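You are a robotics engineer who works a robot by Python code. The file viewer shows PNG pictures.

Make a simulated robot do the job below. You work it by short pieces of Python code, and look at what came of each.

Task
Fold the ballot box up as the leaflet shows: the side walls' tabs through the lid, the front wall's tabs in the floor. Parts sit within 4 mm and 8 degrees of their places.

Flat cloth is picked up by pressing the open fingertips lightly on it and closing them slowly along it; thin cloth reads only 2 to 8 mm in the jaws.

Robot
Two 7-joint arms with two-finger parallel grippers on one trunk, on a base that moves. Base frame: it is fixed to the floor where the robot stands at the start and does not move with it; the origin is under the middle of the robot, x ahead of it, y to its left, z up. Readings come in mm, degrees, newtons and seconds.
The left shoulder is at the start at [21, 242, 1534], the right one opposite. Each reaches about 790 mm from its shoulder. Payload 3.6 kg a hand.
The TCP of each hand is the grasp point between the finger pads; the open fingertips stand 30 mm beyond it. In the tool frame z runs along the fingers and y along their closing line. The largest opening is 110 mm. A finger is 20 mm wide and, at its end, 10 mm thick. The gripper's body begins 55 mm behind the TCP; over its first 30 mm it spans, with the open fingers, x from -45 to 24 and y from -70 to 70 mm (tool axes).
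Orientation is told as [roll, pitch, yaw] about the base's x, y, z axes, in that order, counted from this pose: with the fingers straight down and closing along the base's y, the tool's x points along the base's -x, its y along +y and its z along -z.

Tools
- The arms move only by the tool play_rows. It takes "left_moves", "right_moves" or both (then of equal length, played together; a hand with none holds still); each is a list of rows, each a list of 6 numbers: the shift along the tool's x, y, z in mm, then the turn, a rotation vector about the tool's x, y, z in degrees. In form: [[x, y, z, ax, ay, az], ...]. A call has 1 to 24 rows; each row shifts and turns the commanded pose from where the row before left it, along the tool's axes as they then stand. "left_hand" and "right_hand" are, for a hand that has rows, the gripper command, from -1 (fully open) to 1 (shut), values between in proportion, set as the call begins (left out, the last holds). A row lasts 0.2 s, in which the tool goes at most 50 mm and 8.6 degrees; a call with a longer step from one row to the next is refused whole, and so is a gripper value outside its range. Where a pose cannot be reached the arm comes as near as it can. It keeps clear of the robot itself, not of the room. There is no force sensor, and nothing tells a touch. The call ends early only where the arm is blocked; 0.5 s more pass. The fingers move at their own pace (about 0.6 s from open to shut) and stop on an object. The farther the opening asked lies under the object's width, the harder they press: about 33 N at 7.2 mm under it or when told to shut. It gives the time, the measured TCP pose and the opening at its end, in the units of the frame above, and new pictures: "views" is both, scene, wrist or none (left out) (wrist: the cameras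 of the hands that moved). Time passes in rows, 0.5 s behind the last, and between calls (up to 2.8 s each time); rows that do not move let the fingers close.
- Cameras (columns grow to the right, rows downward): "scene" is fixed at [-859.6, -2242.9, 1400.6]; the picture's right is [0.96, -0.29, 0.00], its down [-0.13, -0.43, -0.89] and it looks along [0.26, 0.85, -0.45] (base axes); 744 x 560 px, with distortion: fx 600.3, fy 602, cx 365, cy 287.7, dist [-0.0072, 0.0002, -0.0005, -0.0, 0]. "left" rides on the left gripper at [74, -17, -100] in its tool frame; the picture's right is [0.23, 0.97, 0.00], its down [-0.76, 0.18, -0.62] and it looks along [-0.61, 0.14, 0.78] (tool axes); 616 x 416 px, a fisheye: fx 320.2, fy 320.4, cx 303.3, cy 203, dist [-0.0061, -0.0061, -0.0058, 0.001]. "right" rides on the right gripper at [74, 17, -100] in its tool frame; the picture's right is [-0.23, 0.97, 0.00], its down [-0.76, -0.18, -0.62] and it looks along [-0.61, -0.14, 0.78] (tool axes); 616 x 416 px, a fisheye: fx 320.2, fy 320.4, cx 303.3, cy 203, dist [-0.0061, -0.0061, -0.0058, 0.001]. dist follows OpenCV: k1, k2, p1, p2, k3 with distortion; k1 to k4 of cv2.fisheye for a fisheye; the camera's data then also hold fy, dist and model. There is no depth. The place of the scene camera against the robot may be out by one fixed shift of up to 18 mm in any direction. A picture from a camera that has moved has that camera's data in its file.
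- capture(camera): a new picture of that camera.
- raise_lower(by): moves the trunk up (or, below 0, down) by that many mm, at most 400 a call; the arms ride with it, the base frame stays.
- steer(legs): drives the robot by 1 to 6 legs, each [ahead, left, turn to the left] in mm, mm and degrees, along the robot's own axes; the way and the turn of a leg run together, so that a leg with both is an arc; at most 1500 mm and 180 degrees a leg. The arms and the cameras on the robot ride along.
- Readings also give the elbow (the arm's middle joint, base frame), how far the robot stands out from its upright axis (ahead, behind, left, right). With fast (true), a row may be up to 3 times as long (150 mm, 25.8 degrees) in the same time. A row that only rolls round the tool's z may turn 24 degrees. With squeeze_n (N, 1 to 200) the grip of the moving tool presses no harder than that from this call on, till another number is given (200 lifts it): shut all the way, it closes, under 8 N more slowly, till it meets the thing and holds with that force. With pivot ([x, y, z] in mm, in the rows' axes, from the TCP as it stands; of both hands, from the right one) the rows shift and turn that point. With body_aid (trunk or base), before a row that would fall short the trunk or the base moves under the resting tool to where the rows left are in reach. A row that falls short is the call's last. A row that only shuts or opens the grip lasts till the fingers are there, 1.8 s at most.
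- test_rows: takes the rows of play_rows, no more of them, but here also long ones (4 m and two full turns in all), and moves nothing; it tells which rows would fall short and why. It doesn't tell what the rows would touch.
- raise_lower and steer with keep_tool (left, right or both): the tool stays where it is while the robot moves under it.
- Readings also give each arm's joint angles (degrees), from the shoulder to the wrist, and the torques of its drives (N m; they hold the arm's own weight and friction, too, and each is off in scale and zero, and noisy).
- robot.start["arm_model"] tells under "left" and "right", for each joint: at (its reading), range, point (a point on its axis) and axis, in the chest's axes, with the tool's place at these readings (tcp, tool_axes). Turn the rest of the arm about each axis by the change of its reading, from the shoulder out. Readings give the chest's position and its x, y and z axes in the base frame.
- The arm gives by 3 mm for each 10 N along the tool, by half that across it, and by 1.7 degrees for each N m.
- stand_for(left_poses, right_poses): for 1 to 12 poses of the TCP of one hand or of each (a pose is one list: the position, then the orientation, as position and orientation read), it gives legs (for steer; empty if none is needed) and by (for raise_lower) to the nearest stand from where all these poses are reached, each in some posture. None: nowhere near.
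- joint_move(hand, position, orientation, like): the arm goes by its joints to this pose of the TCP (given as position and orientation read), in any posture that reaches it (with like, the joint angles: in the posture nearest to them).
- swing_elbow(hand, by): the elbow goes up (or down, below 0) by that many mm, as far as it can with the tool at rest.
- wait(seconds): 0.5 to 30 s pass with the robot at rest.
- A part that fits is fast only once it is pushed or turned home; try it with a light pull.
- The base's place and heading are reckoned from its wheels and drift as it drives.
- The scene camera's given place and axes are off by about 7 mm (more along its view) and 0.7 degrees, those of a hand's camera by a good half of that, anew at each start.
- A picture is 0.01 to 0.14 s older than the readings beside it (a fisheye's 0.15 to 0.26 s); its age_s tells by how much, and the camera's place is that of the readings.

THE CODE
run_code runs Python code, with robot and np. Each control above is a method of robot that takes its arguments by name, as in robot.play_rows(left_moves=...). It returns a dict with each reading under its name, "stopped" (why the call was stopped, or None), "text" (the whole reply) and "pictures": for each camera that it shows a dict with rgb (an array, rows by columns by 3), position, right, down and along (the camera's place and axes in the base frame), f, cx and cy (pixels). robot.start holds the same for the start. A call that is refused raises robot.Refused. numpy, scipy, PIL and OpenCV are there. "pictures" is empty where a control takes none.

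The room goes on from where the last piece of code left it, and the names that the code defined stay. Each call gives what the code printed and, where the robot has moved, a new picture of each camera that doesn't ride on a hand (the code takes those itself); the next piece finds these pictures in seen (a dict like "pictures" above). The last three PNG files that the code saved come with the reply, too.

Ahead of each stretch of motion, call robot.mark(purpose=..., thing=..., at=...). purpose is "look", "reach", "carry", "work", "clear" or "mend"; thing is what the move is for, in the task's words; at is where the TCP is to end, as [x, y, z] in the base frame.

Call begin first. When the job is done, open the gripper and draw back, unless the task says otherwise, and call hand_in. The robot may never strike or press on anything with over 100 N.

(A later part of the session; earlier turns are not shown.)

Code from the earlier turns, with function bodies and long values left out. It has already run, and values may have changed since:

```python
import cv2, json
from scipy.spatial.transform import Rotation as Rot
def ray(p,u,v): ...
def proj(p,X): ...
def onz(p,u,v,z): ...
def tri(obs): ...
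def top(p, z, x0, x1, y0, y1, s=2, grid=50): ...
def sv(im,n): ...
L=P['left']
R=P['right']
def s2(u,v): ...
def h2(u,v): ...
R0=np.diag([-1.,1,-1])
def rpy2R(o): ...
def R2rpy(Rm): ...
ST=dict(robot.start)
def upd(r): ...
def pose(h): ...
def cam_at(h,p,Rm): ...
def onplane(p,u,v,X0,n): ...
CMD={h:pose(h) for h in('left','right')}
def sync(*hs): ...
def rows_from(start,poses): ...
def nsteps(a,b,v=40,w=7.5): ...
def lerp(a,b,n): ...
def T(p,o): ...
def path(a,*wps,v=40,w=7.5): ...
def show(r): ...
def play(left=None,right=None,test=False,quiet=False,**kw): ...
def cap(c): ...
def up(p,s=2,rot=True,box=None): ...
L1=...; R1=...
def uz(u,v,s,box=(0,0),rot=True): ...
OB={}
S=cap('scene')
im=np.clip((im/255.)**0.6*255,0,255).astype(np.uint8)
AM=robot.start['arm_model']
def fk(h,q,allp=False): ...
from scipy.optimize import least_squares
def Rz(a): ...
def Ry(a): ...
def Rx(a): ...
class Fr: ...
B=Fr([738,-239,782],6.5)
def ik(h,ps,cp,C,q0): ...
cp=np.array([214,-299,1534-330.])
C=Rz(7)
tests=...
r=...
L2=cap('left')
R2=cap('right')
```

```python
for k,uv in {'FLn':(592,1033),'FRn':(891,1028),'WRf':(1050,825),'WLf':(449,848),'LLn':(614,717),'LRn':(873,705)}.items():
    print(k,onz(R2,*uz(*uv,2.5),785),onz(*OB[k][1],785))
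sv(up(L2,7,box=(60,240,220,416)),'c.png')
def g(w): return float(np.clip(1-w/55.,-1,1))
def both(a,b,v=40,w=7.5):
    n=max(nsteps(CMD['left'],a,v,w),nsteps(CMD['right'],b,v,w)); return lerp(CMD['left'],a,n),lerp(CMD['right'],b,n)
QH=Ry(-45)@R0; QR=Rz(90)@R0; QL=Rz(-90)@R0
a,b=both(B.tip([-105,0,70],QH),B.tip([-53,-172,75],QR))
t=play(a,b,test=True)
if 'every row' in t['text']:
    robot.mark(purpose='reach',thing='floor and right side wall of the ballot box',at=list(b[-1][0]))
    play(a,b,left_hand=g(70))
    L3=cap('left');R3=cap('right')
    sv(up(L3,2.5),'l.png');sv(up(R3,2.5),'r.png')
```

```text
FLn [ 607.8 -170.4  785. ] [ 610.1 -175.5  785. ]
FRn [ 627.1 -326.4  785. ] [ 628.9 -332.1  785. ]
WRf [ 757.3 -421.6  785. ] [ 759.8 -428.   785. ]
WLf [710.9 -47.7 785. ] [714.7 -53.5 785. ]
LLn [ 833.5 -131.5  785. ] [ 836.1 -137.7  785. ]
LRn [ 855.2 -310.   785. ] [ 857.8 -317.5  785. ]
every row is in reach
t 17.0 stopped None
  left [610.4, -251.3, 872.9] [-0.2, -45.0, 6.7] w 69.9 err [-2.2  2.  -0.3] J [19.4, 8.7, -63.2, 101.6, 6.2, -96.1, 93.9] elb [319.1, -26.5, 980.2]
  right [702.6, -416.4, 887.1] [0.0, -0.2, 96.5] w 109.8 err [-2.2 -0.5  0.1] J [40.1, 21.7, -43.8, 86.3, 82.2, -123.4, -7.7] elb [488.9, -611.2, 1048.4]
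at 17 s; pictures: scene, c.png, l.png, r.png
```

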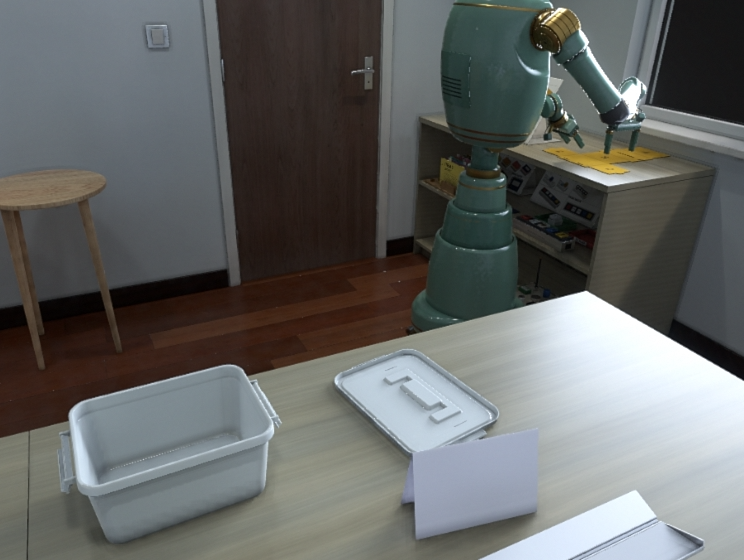

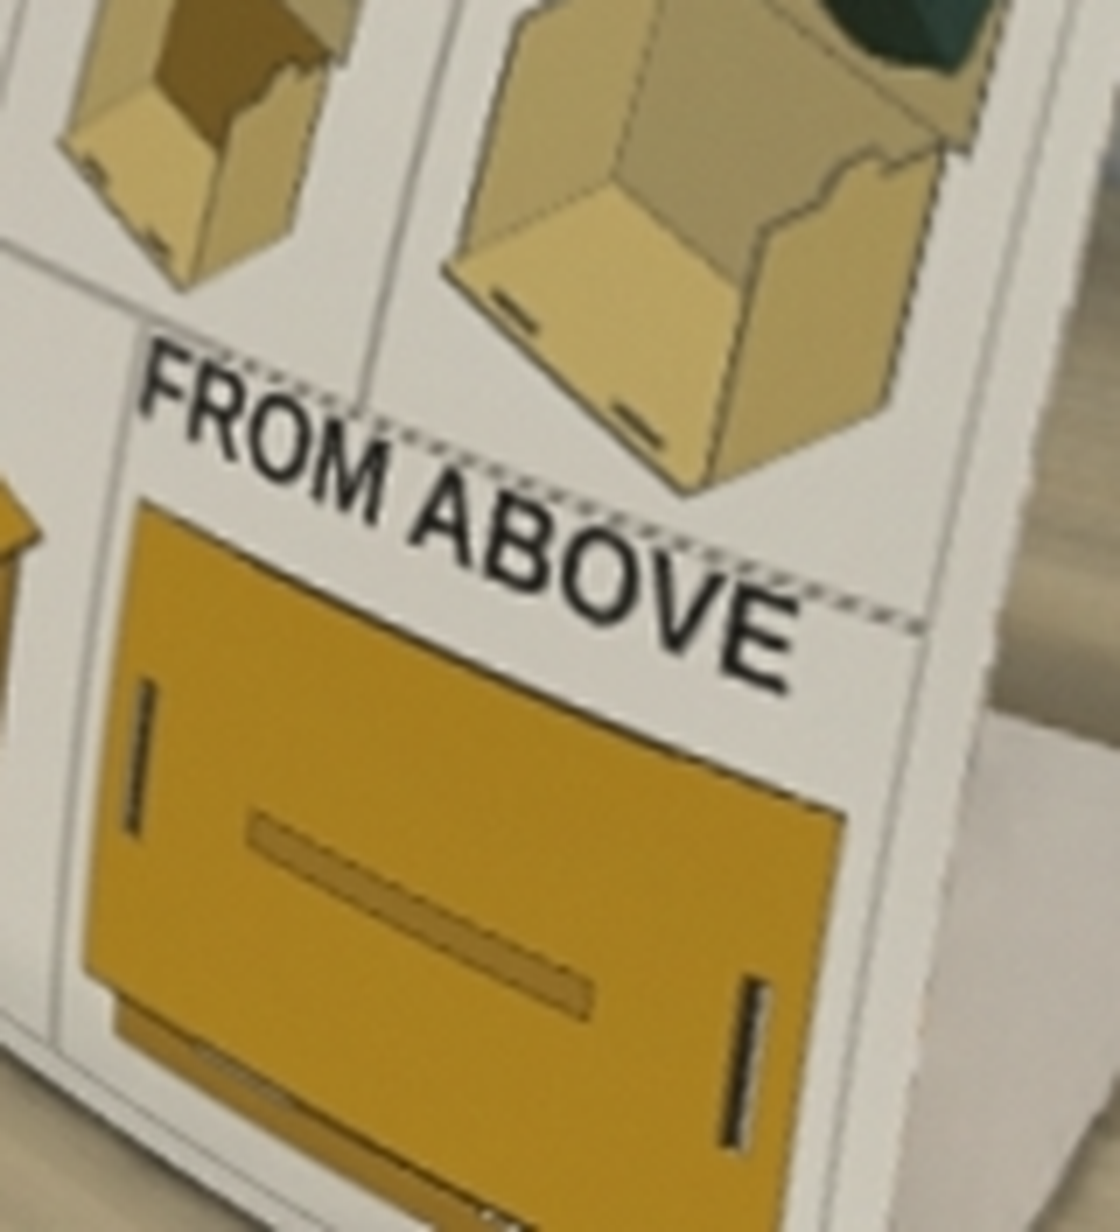

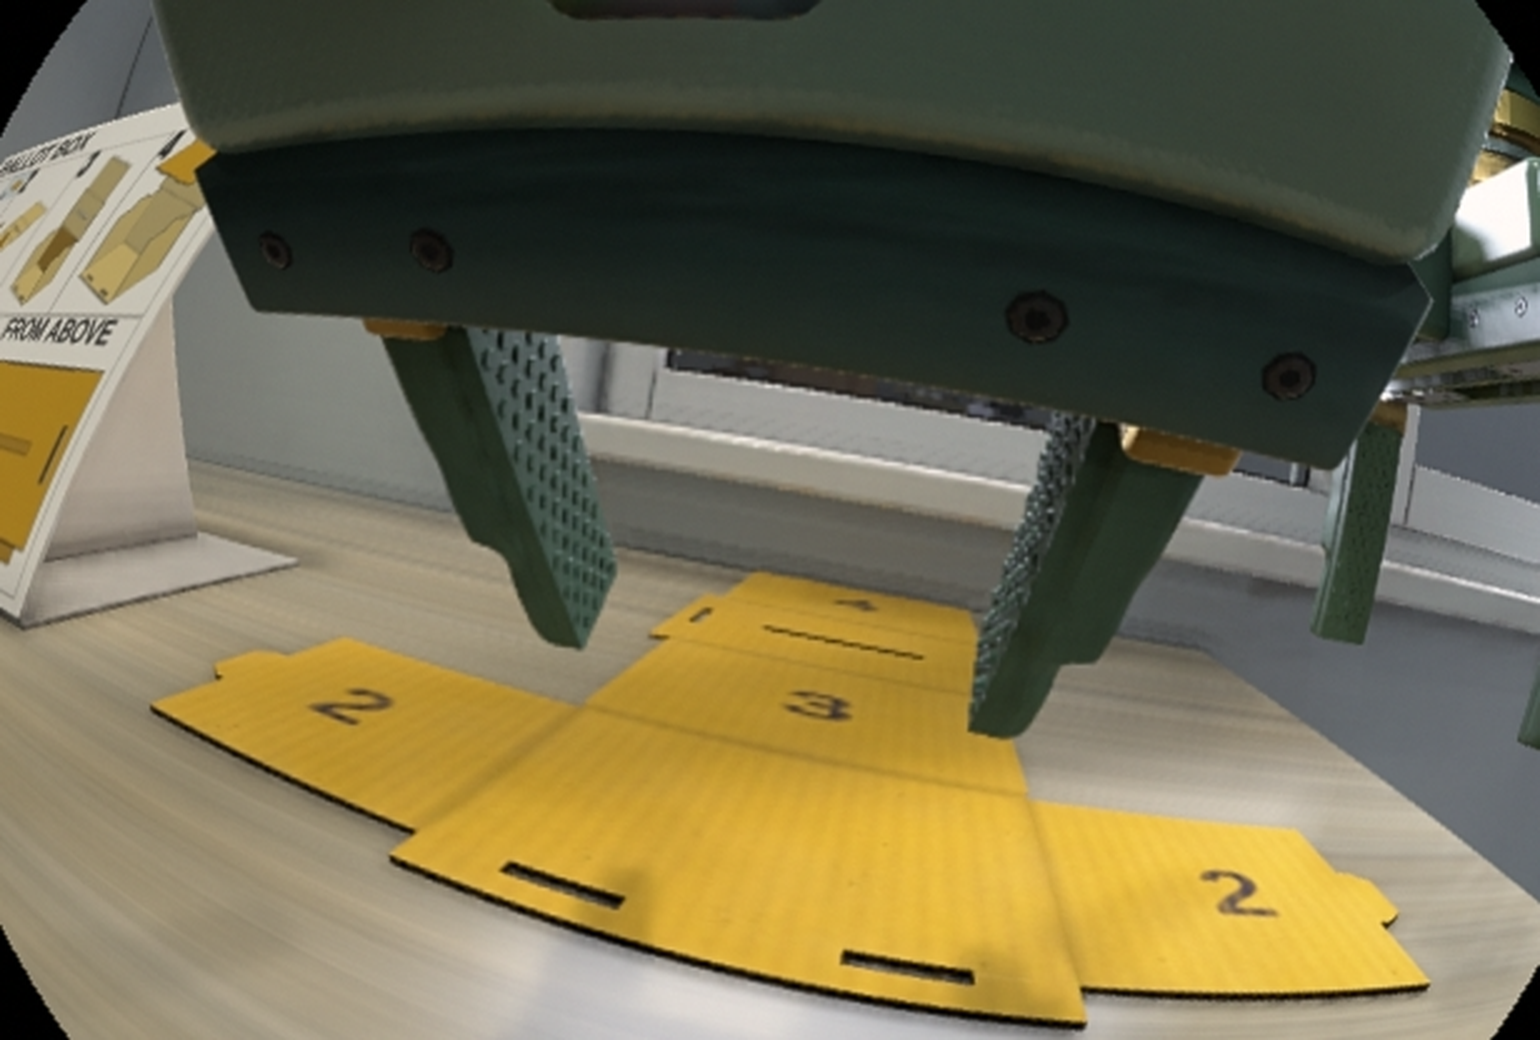

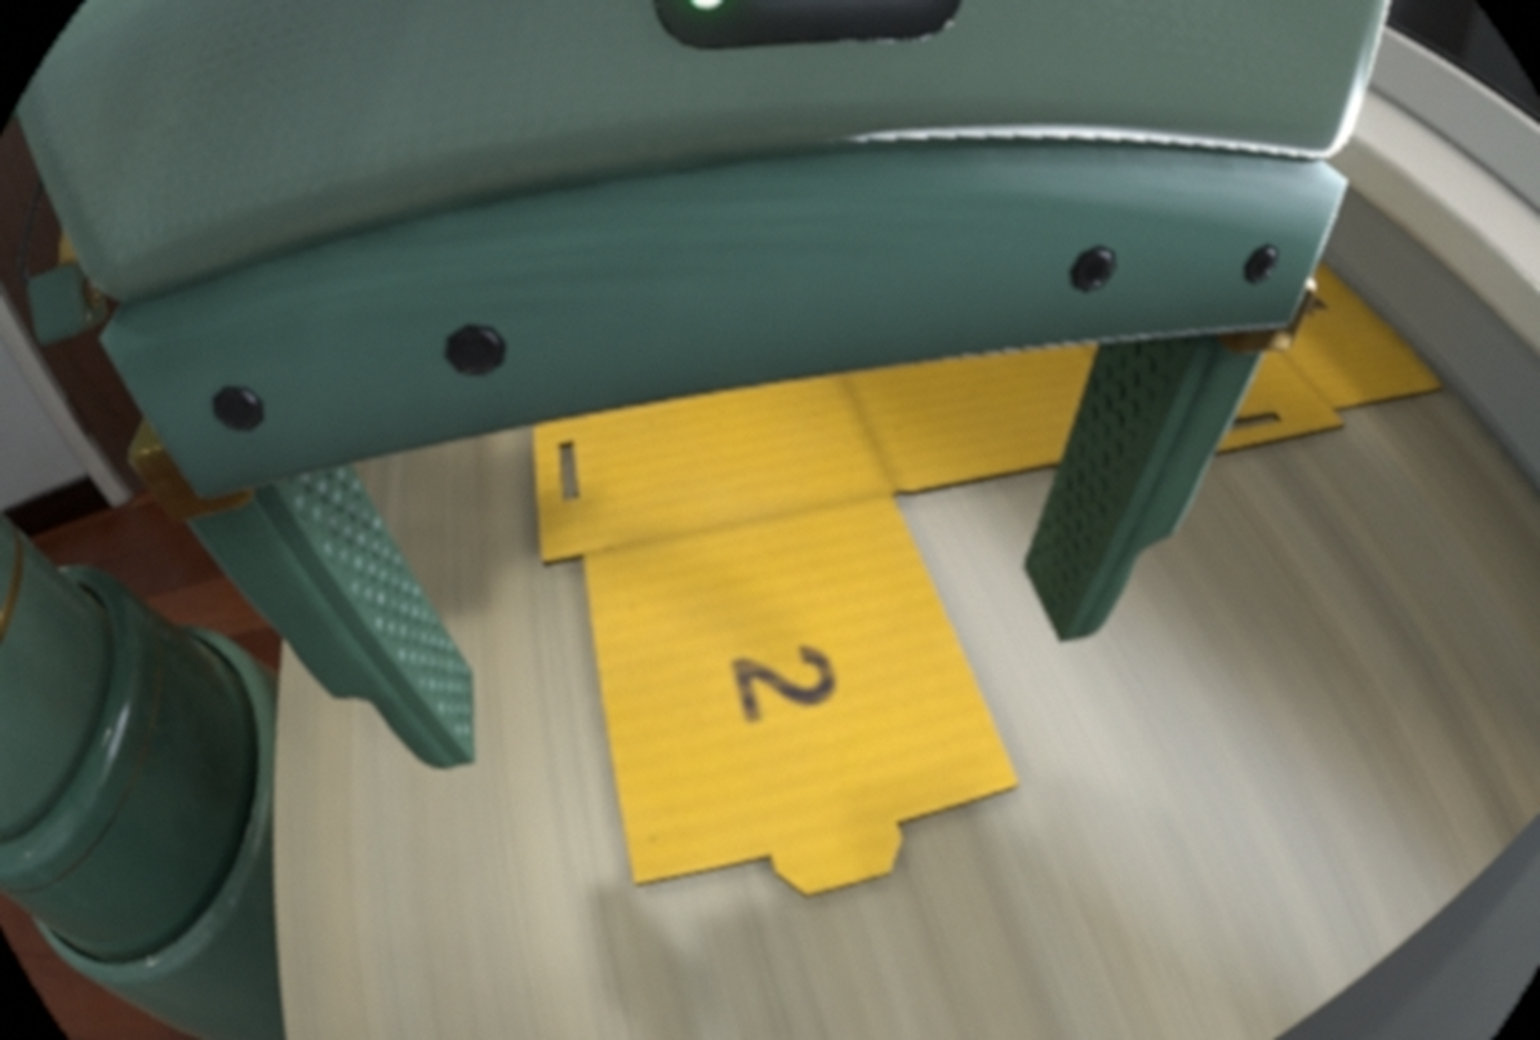

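```python
def plane(p,O,ex,ey,x0,x1,y0,y1,s=4,grid=10,lab=True):
    # picture right = ex, picture up = ey
    xs=np.arange(x0,x1,1/s); ys=np.arange(y1,y0,-1/s)
    G=np.asarray(O)+xs[None,:,None]*np.asarray(ex)+ys[:,None,None]*np.asarray(ey)
    uv=proj(p,G).astype(np.float32)
    im=np.ascontiguousarray(cv2.remap(p['rgb'],uv[...,0],uv[...,1],cv2.INTER_CUBIC))
    if grid:
        for y in range(int(np.ceil(y0/grid))*grid,int(y1)+1,grid):
            r=int(round((y1-y)*s)); cv2.putText(im,str(y),(2,r+4),0,0.38,(255,0,0),1)
            for x in range(int(np.ceil(x0/grid))*grid,int(x1)+1,grid):
                cv2.drawMarker(im,(int(round((x-x0)*s)),r),(0,0,255),cv2.MARKER_CROSS,3,1)
        for x in range(int(np.ceil(x0/grid))*grid,int(x1)+1,grid):
            cv2.putText(im,str(x),(int((x-x0)*s)-12,12),0,0.38,(255,0,0),1)
    return im
def btop(p,z,u0,u1,v0,v1,s=4,grid=10,F=None):
    F=F or B
    return plane(p,F.w([0,0,z]),-F.R[:,1],F.R[:,0],-v1,-v0,u0,u1,s,grid)   # right = -v
sv(btop(R3,3,-135,30,-215,-10,6),'a.png')
sv(btop(L3,3,-135,30,-215,215,3.6,20),'b.png')
ims=[]
for p,boxes in((R3,[(150,255,210,320),(395,210,455,275)]),(L2,[(165,200,225,265),(415,245,475,310)])):
    row=[]
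    for bx in boxes:
        im=up(p,10,box=bx); row.append(np.clip((im/255.)**0.7*255,0,255).astype(np.uint8))
    ims.append(np.hstack(row))
sv(np.vstack(ims),'c.png')
for p in(R3,L2):
    o,Q=p['pose']
    print([(x,y,((np.array([615,415])-proj(p,o+Q@[x,y,30]))).round(1).tolist()) for x in(10,-10) for y in(55,-55)])
```

```text
[(10, 55, [196.4, 297.8]), (10, -55, [423.5, 251.5]), (-10, 55, [194.9, 260.6]), (-10, -55, [408.2, 220.0])]
[(10, 55, [198.0, 254.5]), (10, -55, [425.7, 302.0]), (-10, 55, [213.4, 222.8]), (-10, -55, [427.5, 264.3])]
at 17 s; pictures: a.png, b.png, c.png
```

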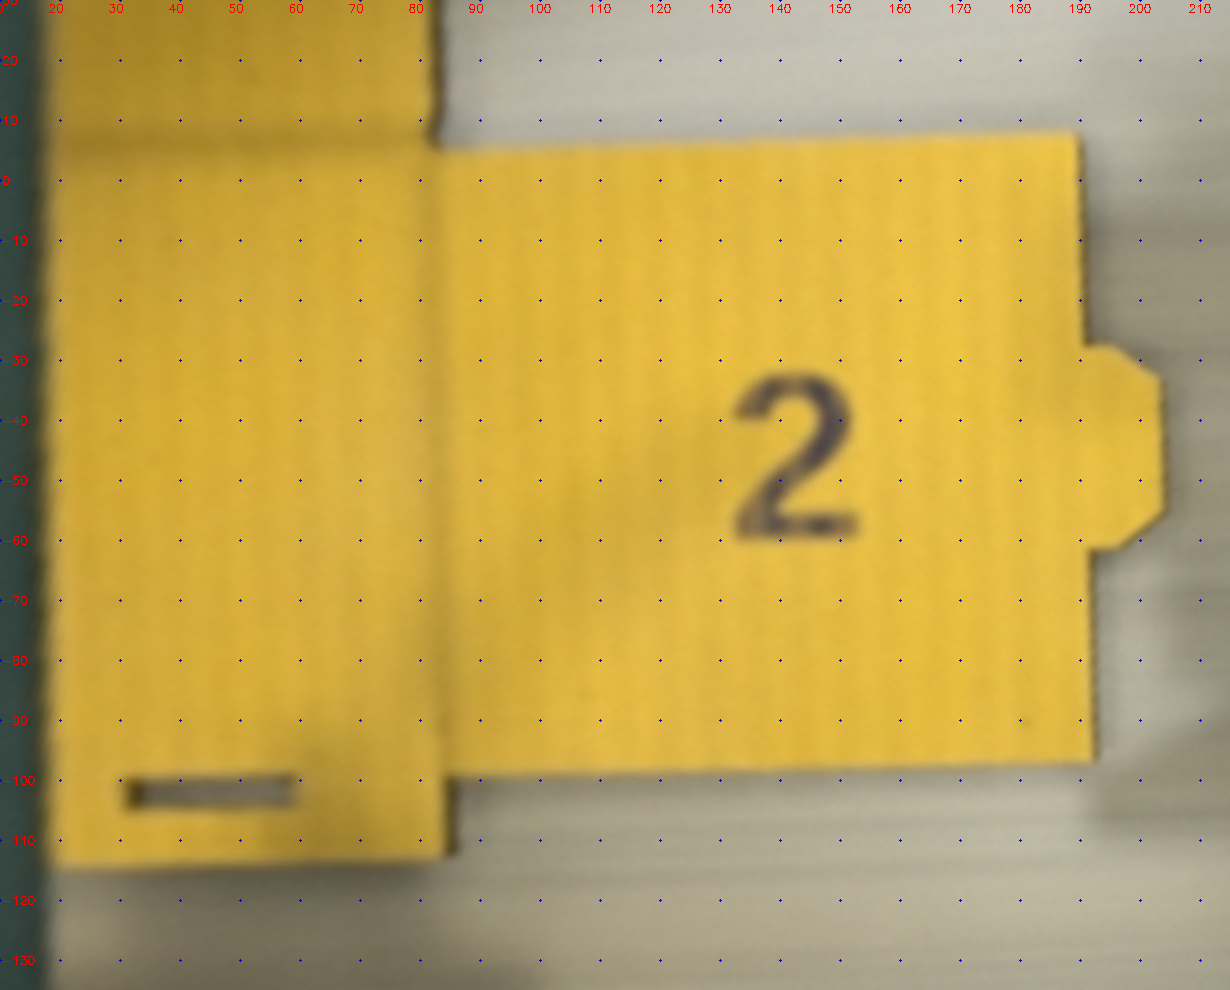

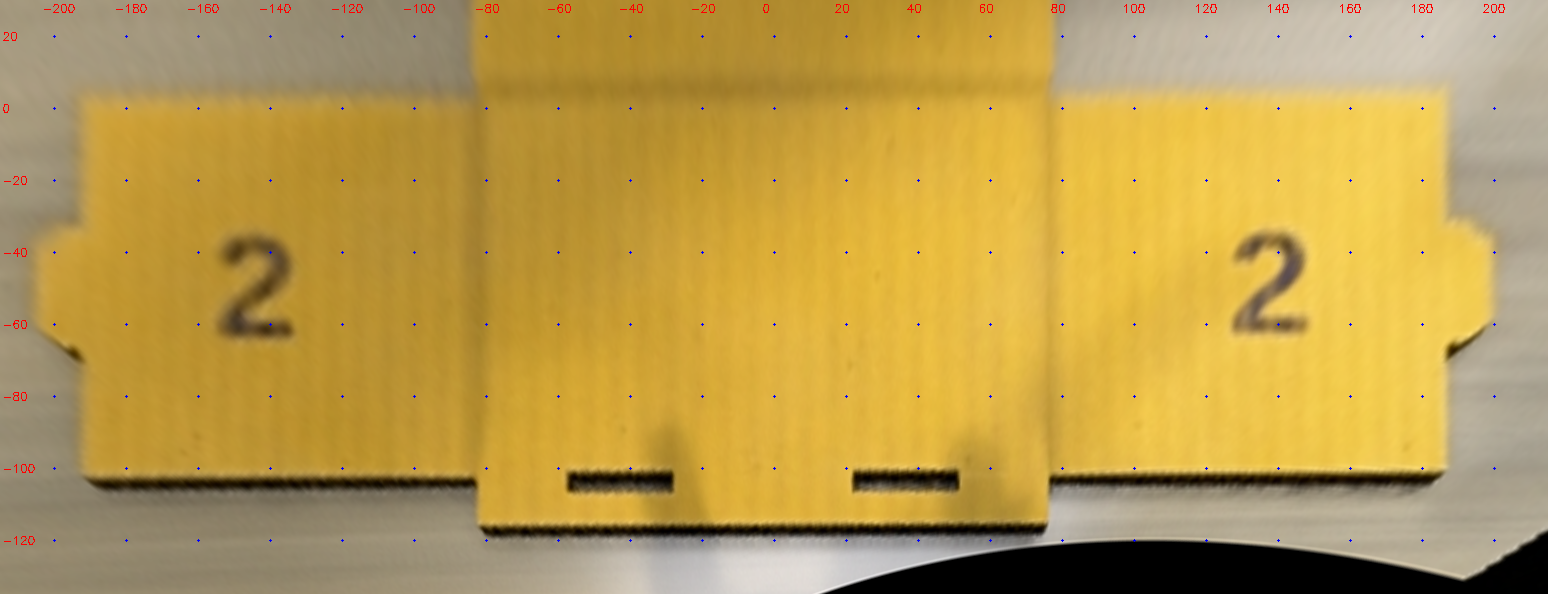

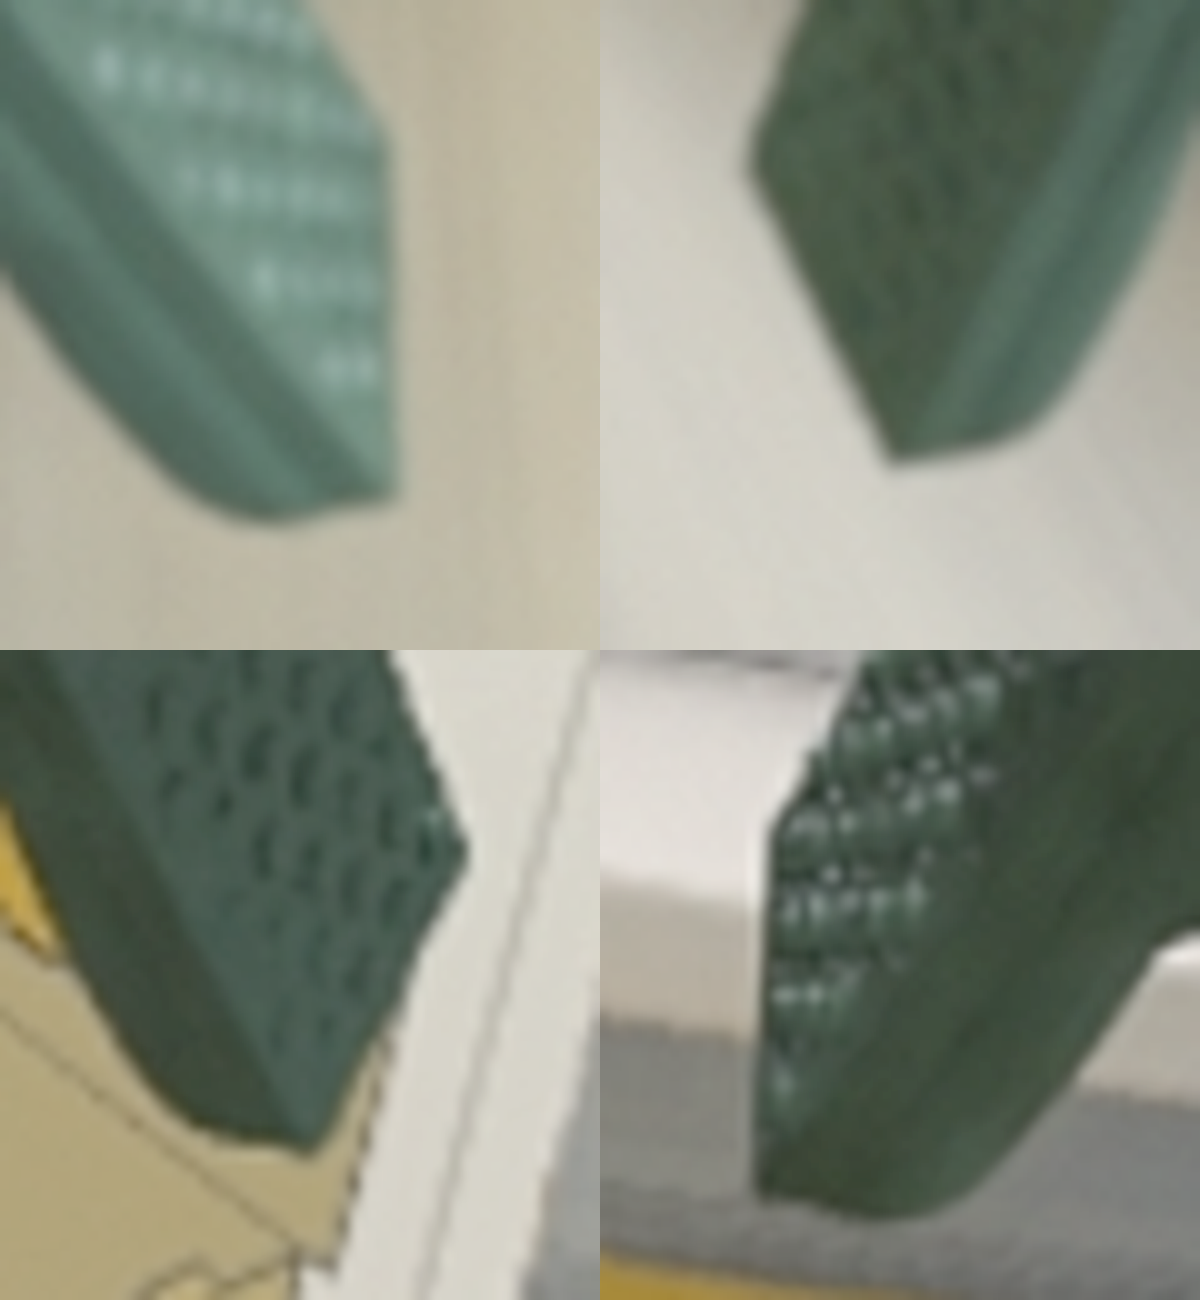

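```python
from scipy.ndimage import map_coordinates, gaussian_filter
for k,c in (('left',L),('right',R)):
    c['pose']=(np.array(robot.start[k+'_position']),rpy2R(robot.start[k+'_orientation'])); c['cam']=k
DC={'left':np.zeros(6),'right':np.zeros(6)}
def cal(p,dc=None,dp=None):
    if p['cam']=='scene': return p
    dc=DC[p['cam']] if dc is None else dc
    o,Q=p['pose']; c=dict(p)
    D=Q@Rot.from_rotvec(np.radians(dc[3:])).as_matrix()@Q.T
    c['position']=p['position']+Q@dc[:3]
    if dp is not None:
        E=Rot.from_rotvec(np.radians(dp[3:])).as_matrix(); c['position']=o+E@(c['position']-o)+dp[:3]; D=E@D
    for k in('right','down','along'): c[k]=D@p[k]
    return c
G=dict(a=79.5,ab=80.,aw=80.,al=90.5,u0=-106.,u1=-1.5,vw=189.5,vt=202.5,uf=-120.,us0=-111.,us1=-105.5,vs0=25.5,vs1=54.5,ul0=110.,ul1=217.,ut0=145.,ut1=182.,vt0=77.,vt1=82.,ue=326.)
def edges(g):
    E=[]  # (u,v) from, to, outward normal
    for s in(1,-1):
        E+=[((g['u0'],s*88),(g['u0'],s*183),(-1,0)),((g['u1'],s*90),(g['u1'],s*183),(1,0)),
            ((-101,s*g['vw']),(-77,s*g['vw']),(0,s)),((-30,s*g['vw']),(-6,s*g['vw']),(0,s)),((-61,s*g['vt']),(-46,s*g['vt']),(0,s)),
            ((-117,s*g['a']),(-111,s*g['a']),(0,s)),((10,s*g['ab']),(100,s*g['ab']),(0,s)),((118,s*g['al']),(209,s*g['al']),(0,s)),((228,s*g['aw']),(315,s*g['aw']),(0,s)),
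            ((g['us0'],s*30),(g['us0'],s*50),(1,0)),((g['us1'],s*30),(g['us1'],s*50),(-1,0)),
            ((g['ul0'],s*85),(g['ul0'],s*87),(-1,0)),((g['ul1'],s*85),(g['ul1'],s*87),(1,0)),((g['ue'],s*60),(g['ue'],s*74),(1,0)),((g['uf'],s*3),(g['uf'],s*74),(-1,0))]
    return E
def samples(g):
    X=[];N=[]
    for (a,b,n),(a0,b0,_) in zip(edges(g),edges(G0)):
        k=max(2,int(np.linalg.norm(np.subtract(a0,b0))/7))
        for t in np.linspace(0,1,k): X.append([*(np.array(a)*(1-t)+np.array(b)*t),0]); N.append([*n,0])
    return np.array(X),np.array(N,float)
G0=dict(G)
def yel(p):
    if 'yel' not in p:
        im=p['rgb'].astype(float); p['yel']=im[...,0]*0.75+im[...,1]*0.25-im[...,2]
    return p['yel']
def find(p,c,X,Tn,N,rng=4):
    uv=proj(c,X); t=proj(c,X+Tn*.5)-uv; t/=np.linalg.norm(t,axis=1)[:,None]+1e-9; n=np.stack([-t[:,1],t[:,0]],1)
    n*=np.sign(((proj(c,X+N*.5)-uv)*n).sum(1))[:,None]
    ss=np.arange(-rng-2,rng+2.01,.25); out=[]
    for i in range(len(X)):
        if not(8<uv[i,0]<607 and 6<uv[i,1]<409): continue
        pr=np.mean([map_coordinates(yel(p),(uv[i]+t[i]*d+ss[:,None]*n[i]).T[::-1],order=1) for d in(-1,0,1)],0)
        gr=-np.gradient(gaussian_filter(pr,2)); j=8+np.argmax(gr[8:-8])
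        hi=pr[j-8];lo=pr[j+8]
        if hi<70 or hi-lo<45 or j in(8,len(gr)-9): continue
        seg=pr[j-8:j+9]; m=(hi+lo)/2; k=np.where((seg[:-1]>=m)&(seg[1:]<m))[0]
        if len(k)==0: continue
        k=k[0]; s=ss[j-8+k]+.25*(seg[k]-m)/(seg[k]-seg[k+1]); out.append((i,*(uv[i]+s*n[i]),*n[i]))
    return np.array(out)
FT={'right':[((10,55),(189.4,304.6)),((-10,55),(188.7,268.6)),((10,-55),(423.4,256.3)),((-10,-55),(409.2,225.9))],
    'left':[((10,55),(196.0,250.5)),((-10,55),(211.7,220.1)),((10,-55),(430.1,299.6)),((-10,-55),(431.4,262.6))]}
IM=[(R,0),(L1,0),(R1,0),(L2,1),(R2,1),(L3,1),(R3,1)]
keys=[k for k in G if k!='u1']
def unpack(x):
    dc={'left':x[:6],'right':x[6:12]}; fr=[Fr([x[12],x[13],x[18]],x[14]),Fr([x[15],x[16],x[18]+x[21]],x[17])]
    g=dict(G0); g.update(zip(keys,x[23:23+len(keys)])); dp=x[23+len(keys):].reshape(-1,6)
    return dc,fr,g,dp
x=np.r_[np.zeros(12),739,-239,6.5,742,-238,6.9,785,30,55,0,0,[G[k] for k in keys],np.zeros(6*len(IM))]
def res(x,OBS):
    dc,fr,g,dp=unpack(x); X,N=samples(g); r=[]
    for (p,e),o,d in zip(IM,OBS,dp):
        if len(o)==0: continue
        uv=proj(cal(p,dc[p['cam']],d),fr[e].w(X[o[:,0].astype(int)])); r.append(((uv-o[:,1:3])*o[:,3:5]).sum(1)/0.6+x[22])
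    for h,p in(('left',L2),('right',R3)):
        o,Q=p['pose']
        for (a,b),uv in FT[h]: r.append((np.array([615,415])-proj(cal(p,dc[h]),o+Q@[a,np.sign(b)*x[20],x[19]])-uv)/0.7)
        r.append(dc[h]/[2.5,2.5,2.5,.35,.35,.35])
    r.append([(x[19]-30)/3,(x[20]-55)/1,x[21]/.5,x[22]]); r.append((dp/[.3,.3,.3,.08,.08,.08]).ravel()); r.append([(g[k]-G0[k])/3 for k in keys])
    return np.concatenate(r)
for it,rng in enumerate((7,5,3,2.5)):
    dc,fr,g,dp=unpack(x); X,N=samples(g); Tn=np.cross([0,0,1],N)
    OBS=[find(p,cal(p,dc[p['cam']],d),fr[e].w(X),Tn@fr[e].R.T,N@fr[e].R.T,rng) for (p,e),d in zip(IM,dp)]
    s=least_squares(res,x,args=(OBS,),loss='soft_l1',max_nfev=25); x=s.x
    print([len(o) for o in OBS],np.median(abs(s.fun)),s.cost)
dc,fr,g,dp=unpack(x); np.set_printoptions(precision=2)
sd=np.sqrt(np.diag(np.linalg.inv(s.jac.T@s.jac)))
print(dc,[(f.o,f.yaw) for f in fr],x[19:23],{k:round(v,1) for k,v in g.items()},dp,sd[:23],sep='\n')
```

```text
[85, 161, 165, 71, 141, 163, 77] 0.1530585874565166 145.9809550910951
[85, 159, 165, 76, 153, 164, 78] 0.126783600938969 65.93544638056237
[84, 161, 165, 76, 153, 164, 78] 0.09065883430781202 59.52295248605519
[83, 160, 165, 76, 153, 164, 78] 0.09068201405877047 52.79826027318404
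{'left': array([-0.07, -0.36,  4.79, -0.26, -0.  , -0.13]), 'right': array([-1.63, -2.67,  3.09, -0.19, -0.81,  0.18])}
[(array([ 748.8 , -237.49,  780.94]), np.float64(6.532381567818869)), (array([ 747.24, -232.96,  781.  ]), np.float64(6.976377325353442))]
[31.89 55.83  0.05 -0.02]
{'a': np.float64(79.8), 'ab': np.float64(81.3), 'aw': np.float64(81.3), 'al': np.float64(91.9), 'u0': np.float64(-107.3), 'u1': -1.5, 'vw': np.float64(190.7), 'vt': np.float64(203.4), 'uf': np.float64(-121.3), 'us0': np.float64(-112.2), 'us1': np.float64(-106.2), 'vs0': np.float64(25.5), 'vs1': np.float64(54.5), 'ul0': np.float64(111.3), 'ul1': np.float64(223.1), 'ut0': np.float64(145.0), 'ut1': np.float64(182.0), 'vt0': np.float64(77.0), 'vt1': np.float64(82.0), 'ue': np.float64(333.7)}
[[ 0.02 -0.07  0.03 -0.03 -0.04 -0.04]
 [-0.01  0.    0.01 -0.01 -0.05 -0.04]
 [-0.01  0.07 -0.02  0.01  0.04  0.05]
 [-0.05  0.   -0.08  0.02  0.04 -0.03]
 [ 0.04 -0.21  0.02 -0.18 -0.03  0.05]
 [ 0.21  0.13 -0.01  0.    0.01  0.14]
 [-0.18  0.05  0.04 -0.    0.21 -0.63]]
[0.72 0.42 1.05 0.09 0.07 0.09 0.69 0.46 1.15 0.1  0.1  0.11 0.71 0.74
 0.11 0.59 0.44 0.13 1.1  1.69 0.51 0.39 0.15]
at 17 s; pictures: none, as the robot has not moved
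```

```python
PN=np.array([.6,.6,.5,.2,.2,.35])
def res(x,OBS):
    dc,fr,g,dp=unpack(x); X,N=samples(g); r=[]
    for (p,e),o,d in zip(IM,OBS,dp):
        if len(o)==0: continue
        uv=proj(cal(p,dc[p['cam']],d),fr[e].w(X[o[:,0].astype(int)])); r.append(((uv-o[:,1:3])*o[:,3:5]).sum(1)/0.5+x[22])
    for h,p in(('left',L2),('right',R3)):
        o,Q=p['pose']
        for (a,b),uv in FT[h]: r.append((np.array([615,415])-proj(cal(p,dc[h]),o+Q@[a,np.sign(b)*x[20],x[19]])-uv)/0.7)
        r.append(dc[h]/[2.5,2.5,2.5,.35,.35,.35])
    r.append([(x[19]-30)/1.5,(x[20]-55)/.5,x[21]/.5,x[22]]); r.append((dp/PN).ravel()); r.append([(g[k]-G0[k])/3 for k in keys]); r.append([(x[18]-ZT[0])/ZT[1]])
    return np.concatenate(r)
ZT=[782,20]
def bundle(rngs=(3,2.5)):
    global x,DC,B,G,DP
    x=np.r_[x,np.zeros(23+len(keys)+6*len(IM)-len(x))]
    for rng in rngs:
        dc,fr,g,dp=unpack(x); X,N=samples(g); Tn=np.cross([0,0,1],N)
        OBS=[find(p,cal(p,dc[p['cam']],d),fr[e].w(X),Tn@fr[e].R.T,N@fr[e].R.T,rng) for (p,e),d in zip(IM,dp)]
        s=least_squares(res,x,args=(OBS,),loss='soft_l1',max_nfev=25); x=s.x
    DC,fr,G,DP=unpack(x); B=fr[1]
    print([len(o) for o in OBS],s.cost,DC,(B.o,B.yaw),x[19:23],{k:round(float(v),1) for k,v in G.items()},DP,sep='\n')
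bundle()
for h,i in(('left',5),('right',6)):
    o,Q=IM[i][0]['pose']; E=Rot.from_rotvec(np.radians(DP[i][3:])).as_matrix()
    a,b=B.inv((o+DP[i][:3],E@Q)); print(h,a,R2rpy(b),'cmd',B.inv(CMD[h])[0],R2rpy(B.inv(CMD[h])[1]))
r=robot.capture(camera='left'); print(r['text'])
```

```text
[83, 159, 165, 76, 153, 164, 79]
49.42645056869698
{'left': array([-0.16, -0.4 ,  3.4 , -0.26,  0.01, -0.16]), 'right': array([-1.77, -2.78,  1.92, -0.18, -0.78,  0.09])}
(array([ 746.58, -232.78,  782.16]), np.float64(7.100381955439045))
[30.45 55.74 -0.01 -0.02]
{'a': 79.8, 'ab': 81.2, 'aw': 81.2, 'al': 91.8, 'u0': -107.2, 'u1': -1.5, 'vw': 190.5, 'vt': 203.2, 'uf': -121.3, 'us0': -112.1, 'us1': -106.1, 'vs0': 25.5, 'vs1': 54.5, 'ul0': 111.1, 'ul1': 222.9, 'ut0': 145.0, 'ut1': 182.0, 'vt0': 77.0, 'vt1': 82.0, 'ue': 333.3}
[[-0.14 -0.08  0.02 -0.04 -0.07 -0.06]
 [ 0.02 -0.06 -0.03 -0.01 -0.05 -0.  ]
 [ 0.12  0.14 -0.01  0.05  0.06  0.06]
 [-0.13  0.06 -0.08  0.04  0.06  0.04]
 [ 0.   -0.48 -0.03 -0.13 -0.02  0.11]
 [ 0.71  0.15  0.05  0.03  0.    0.26]
 [-0.4   0.18  0.07  0.04  0.24 -0.63]]
left [-115.49   -1.63   69.58] [ -0.16 -45.    -0.17] cmd [-114.28   -4.01   69.84] [  0.  -45.   -0.6]
right [ -66.83 -176.41   75.01] [ 0.24 -0.26 88.77] cmd [ -64.08 -176.55   74.84] [ 0.   0.  89.4]
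taken
at 17 s; pictures: none, as the robot has not moved
```

```python
def off(h):  # what the arm lags behind its aim at rest (free air)
    return np.array(ST[h+'_position'])-CMD[h][0]
def rep():
    for h in('left','right'):
        a,b=B.inv(pose(h)); c,d=B.inv(CMD[h]); print(' ',h,'tip',a,R2rpy(b),'cmd',c,R2rpy(d),'w',ST[h+'_grip_width'],'tq',ST[h+'_joint torques'])
hl=B.tip([-87,10,3.5],QH); hl1=B.tip([-87,10,14],QH)
pr=B.tip([-52.5,-175,6],Rz(0.5)@QR)
a=lerp(CMD['left'],hl1,3)+lerp(hl1,hl,3); b=lerp(CMD['right'],pr,4)
robot.mark(purpose='reach',thing='floor and right side wall of the ballot box',at=list(pr[0]))
play(a,b,quiet=True); rep()
L4=cap('left');R4=cap('right'); rep()
sv(up(L4,2.5),'l.png');sv(up(R4,2.5),'r.png')
```

```text
left tip [-86.8    9.9    7.61] [  0.  -45.5   0.2] cmd [-87.   10.    3.5] [  0. -45.  -0.] w 69.9 tq [3.05, -3.21, 0.98, 1.67, 1.19, 0.6, 0.0]
  right tip [ -53.5  -175.73    6.64] [-0.4  0.  90.5] cmd [ -52.5 -175.     6. ] [ 0.   0.  90.5] w 109.8 tq [12.8, 1.19, 3.66, 4.56, -0.07, 0.05, 0.06]
  left tip [-86.8    9.9    7.61] [  0.  -45.5   0.2] cmd [-87.   10.    3.5] [  0. -45.  -0.] w 69.9 tq [3.05, -3.21, 0.98, 1.67, 1.19, 0.6, 0.0]
  right tip [ -53.5  -175.73    6.64] [-0.4  0.  90.5] cmd [ -52.5 -175.     6. ] [ 0.   0.  90.5] w 109.8 tq [12.8, 1.19, 3.66, 4.56, -0.07, 0.05, 0.06]
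at 18 s; pictures: scene, l.png, r.png
```

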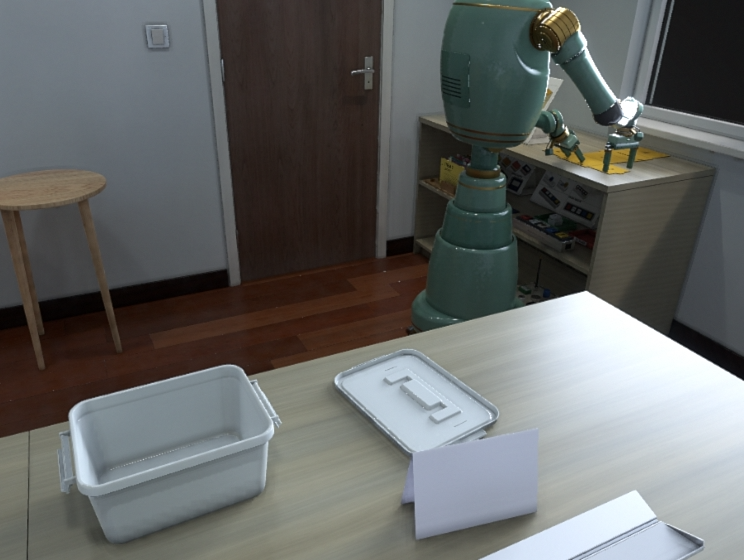

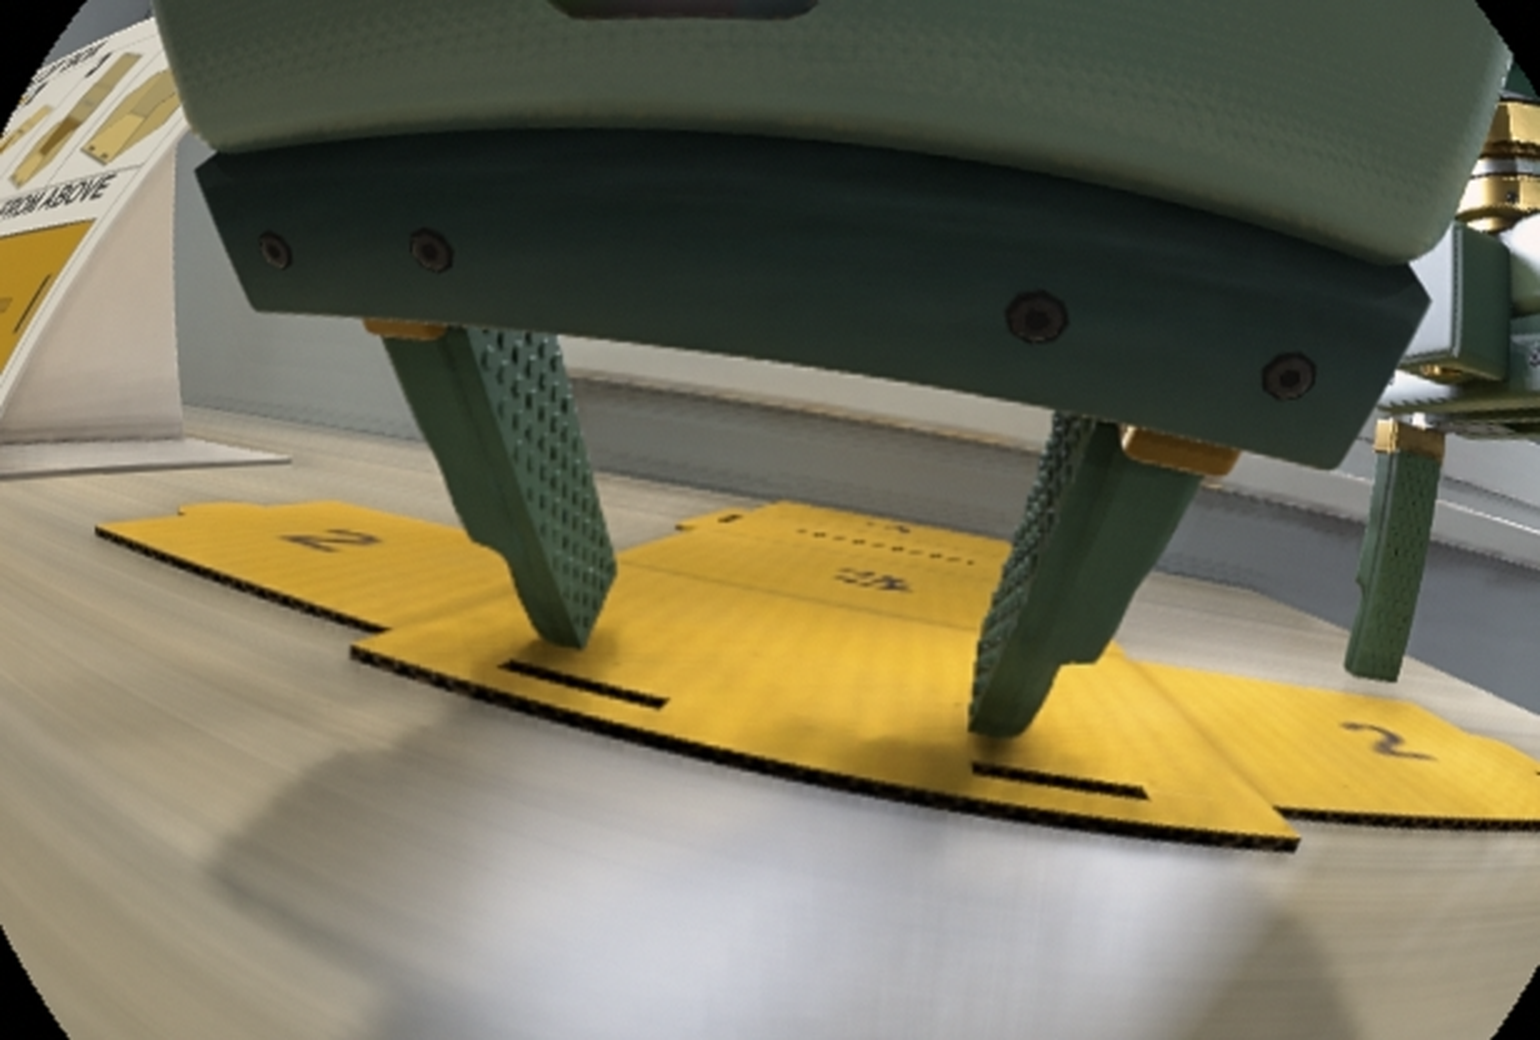

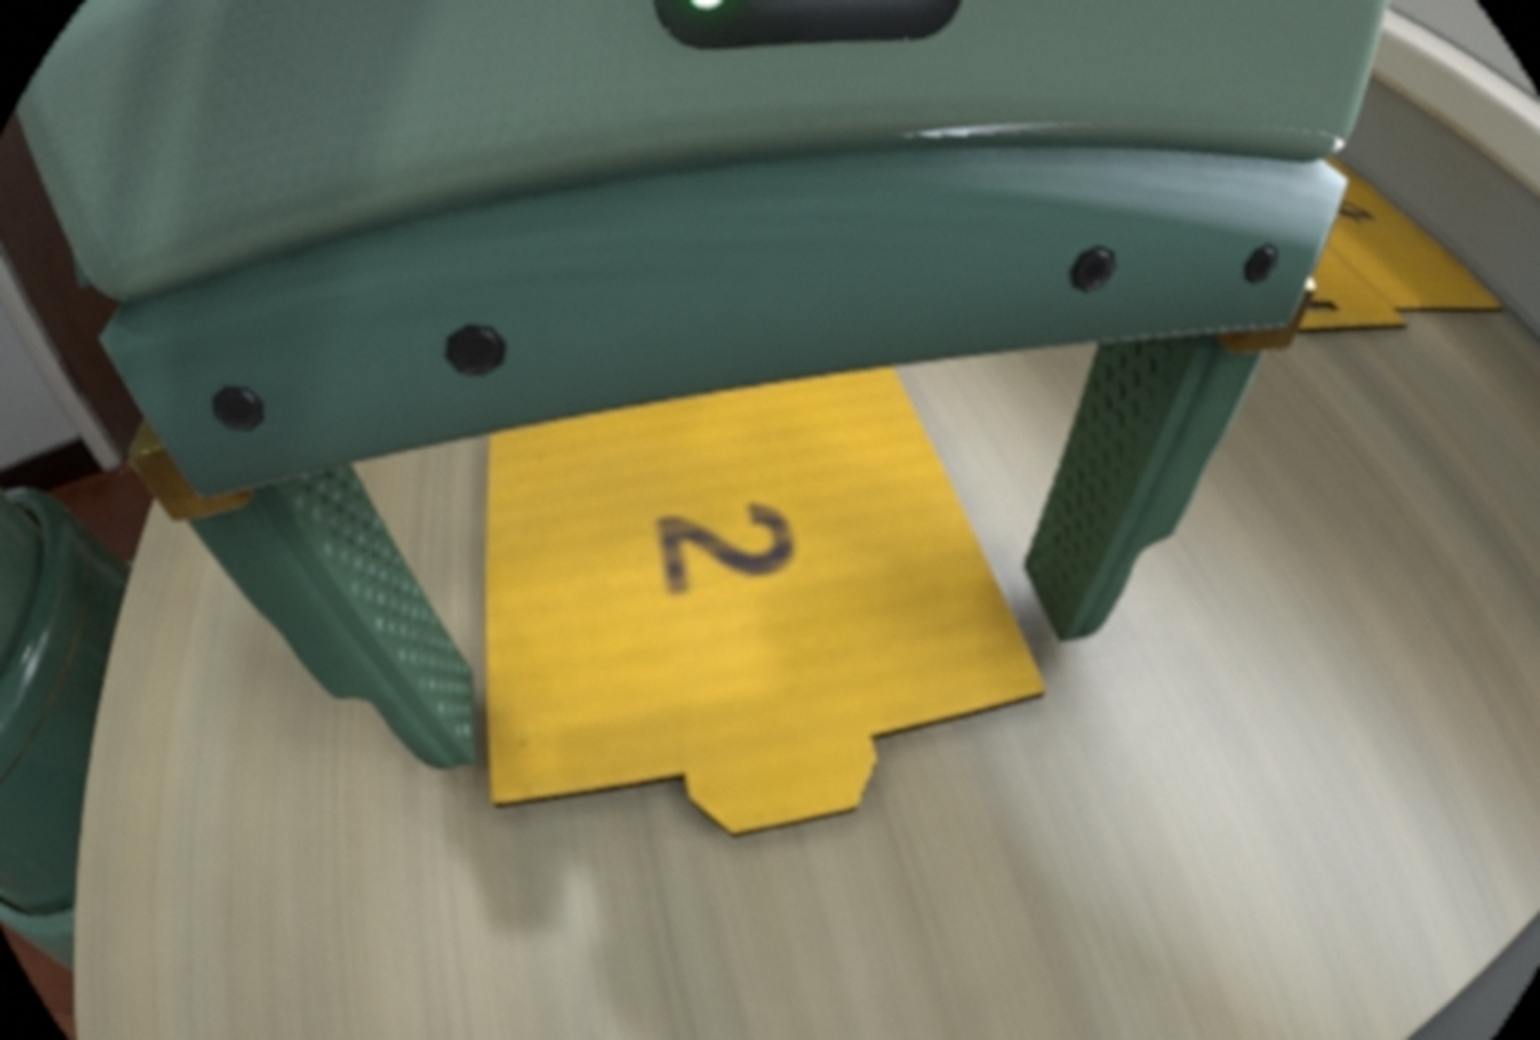

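```python
IM+=[(L4,1),(R4,1)]; ZT=[782.6,0.4]
bundle((4,3,2.5))
for h,i in(('left',7),('right',8)):
    o,Q=IM[i][0]['pose']; E=Rot.from_rotvec(np.radians(DP[i][3:])).as_matrix()
    a,b=B.inv((o+DP[i][:3],E@Q)); print(h,a,R2rpy(b),'cmd',B.inv(CMD[h])[0],R2rpy(B.inv(CMD[h])[1]))
print('wall centre',(G['u0']+G['u1'])/2)
c=cal(L4,dp=DP[7])
sv(plane(c,B.w([G['uf'],0,0]),-B.R[:,1],[0,0,1],-30,30,-8,8,20,2),'a.png')
```

```text
[83, 159, 165, 76, 152, 164, 79, 127, 51]
64.73399218526123
{'left': array([-0.4 , -0.3 ,  3.45, -0.23,  0.04, -0.18]), 'right': array([-1.72, -2.82,  2.24, -0.19, -0.82,  0.07])}
(array([ 746.41, -233.05,  782.52]), np.float64(7.045813952895969))
[30.41 55.65 -0.03  0.09]
{'a': 79.6, 'ab': 81.0, 'aw': 81.1, 'al': 91.6, 'u0': -107.0, 'u1': -1.5, 'vw': 190.2, 'vt': 202.9, 'uf': -120.9, 'us0': -111.7, 'us1': -105.9, 'vs0': 25.5, 'vs1': 54.5, 'ul0': 111.2, 'ul1': 222.5, 'ut0': 145.0, 'ut1': 182.0, 'vt0': 77.0, 'vt1': 82.0, 'ue': 332.9}
[[-0.11 -0.04  0.   -0.03 -0.06 -0.06]
 [ 0.03 -0.12  0.   -0.   -0.08 -0.01]
 [ 0.08  0.16  0.04  0.05  0.08  0.05]
 [-0.02 -0.12 -0.11  0.06  0.03 -0.02]
 [-0.1  -0.5  -0.02 -0.15 -0.01  0.04]
 [ 0.77 -0.01  0.19  0.07 -0.04  0.22]
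 [-0.67  0.23  0.23  0.06  0.21 -0.71]
 [-0.1   1.38  0.14 -0.1   0.09  0.16]
 [ 0.21 -0.28 -0.5   0.    0.02  0.1 ]]
left [-86.58  11.48   7.36] [ -0.13 -45.4    0.51] cmd [-86.81  10.17   3.14] [  0.   -45.     0.05]
right [ -52.97 -175.83    5.79] [-0.38 -0.   90.65] cmd [ -52.13 -174.8     5.64] [ 0.    0.   90.55]
wall centre -54.244886364328615
at 18 s; pictures: a.png
```

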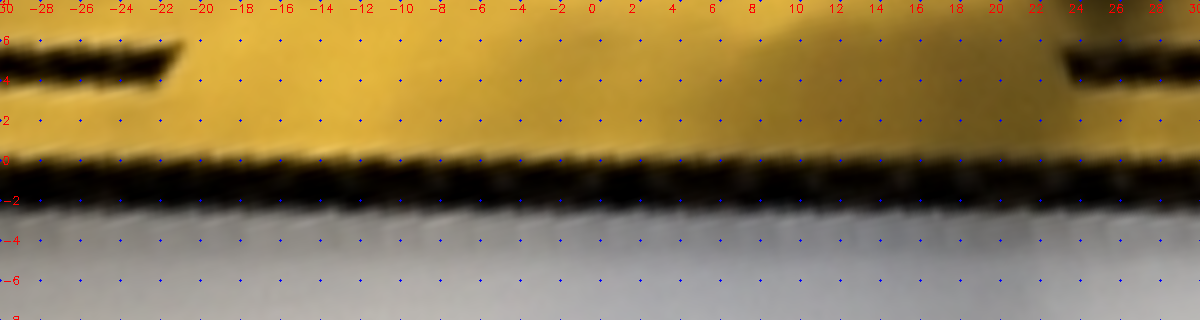

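```python
pr=B.tip([-53.4,-174.8,-3.9],QR); pr0=B.tip([-53.4,-174.8,2],QR)
robot.mark(purpose='reach',thing='right side wall',at=list(pr[0]))
play(None,[pr0]+lerp(pr0,pr,2),quiet=True); rep()
z=B.inv(pose('right'))[0][2]
if z<-1.3:
    robot.mark(purpose='work',thing='right side wall',at=list(pr[0]))
    play(None,[pr],right_hand=1,squeeze_n=12,quiet=True); rep()
R5=cap('right'); sv(up(R5,2.5),'r.png')
```

```text
left tip [-86.39   9.48   6.13] [  0.   -45.7    0.05] cmd [-86.81  10.17   3.14] [  0.   -45.     0.05] w 69.9 tq [3.33, -1.57, 1.51, 1.4, 1.15, 0.31, -0.04]
  right tip [ -54.5  -175.94   -2.82] [ 0.    0.1  90.05] cmd [ -53.4 -174.8   -3.9] [ 0.  0. 90.] w 110.0 tq [10.81, 0.78, 2.92, 3.64, 0.28, 0.05, 0.02]
  left tip [-86.49   9.49   6.13] [  0.   -45.7    0.05] cmd [-86.81  10.17   3.14] [  0.   -45.     0.05] w 69.9 tq [3.56, -1.74, 1.8, 1.52, 1.1, 0.21, -0.04]
  right tip [ -54.19 -175.88   -2.82] [ 0.    0.1  90.05] cmd [ -53.4 -174.8   -3.9] [ 0.  0. 90.] w 105.3 tq [10.81, 0.59, 2.81, 3.16, 0.09, 0.06, 0.04]
at 20 s; pictures: scene, r.png
```

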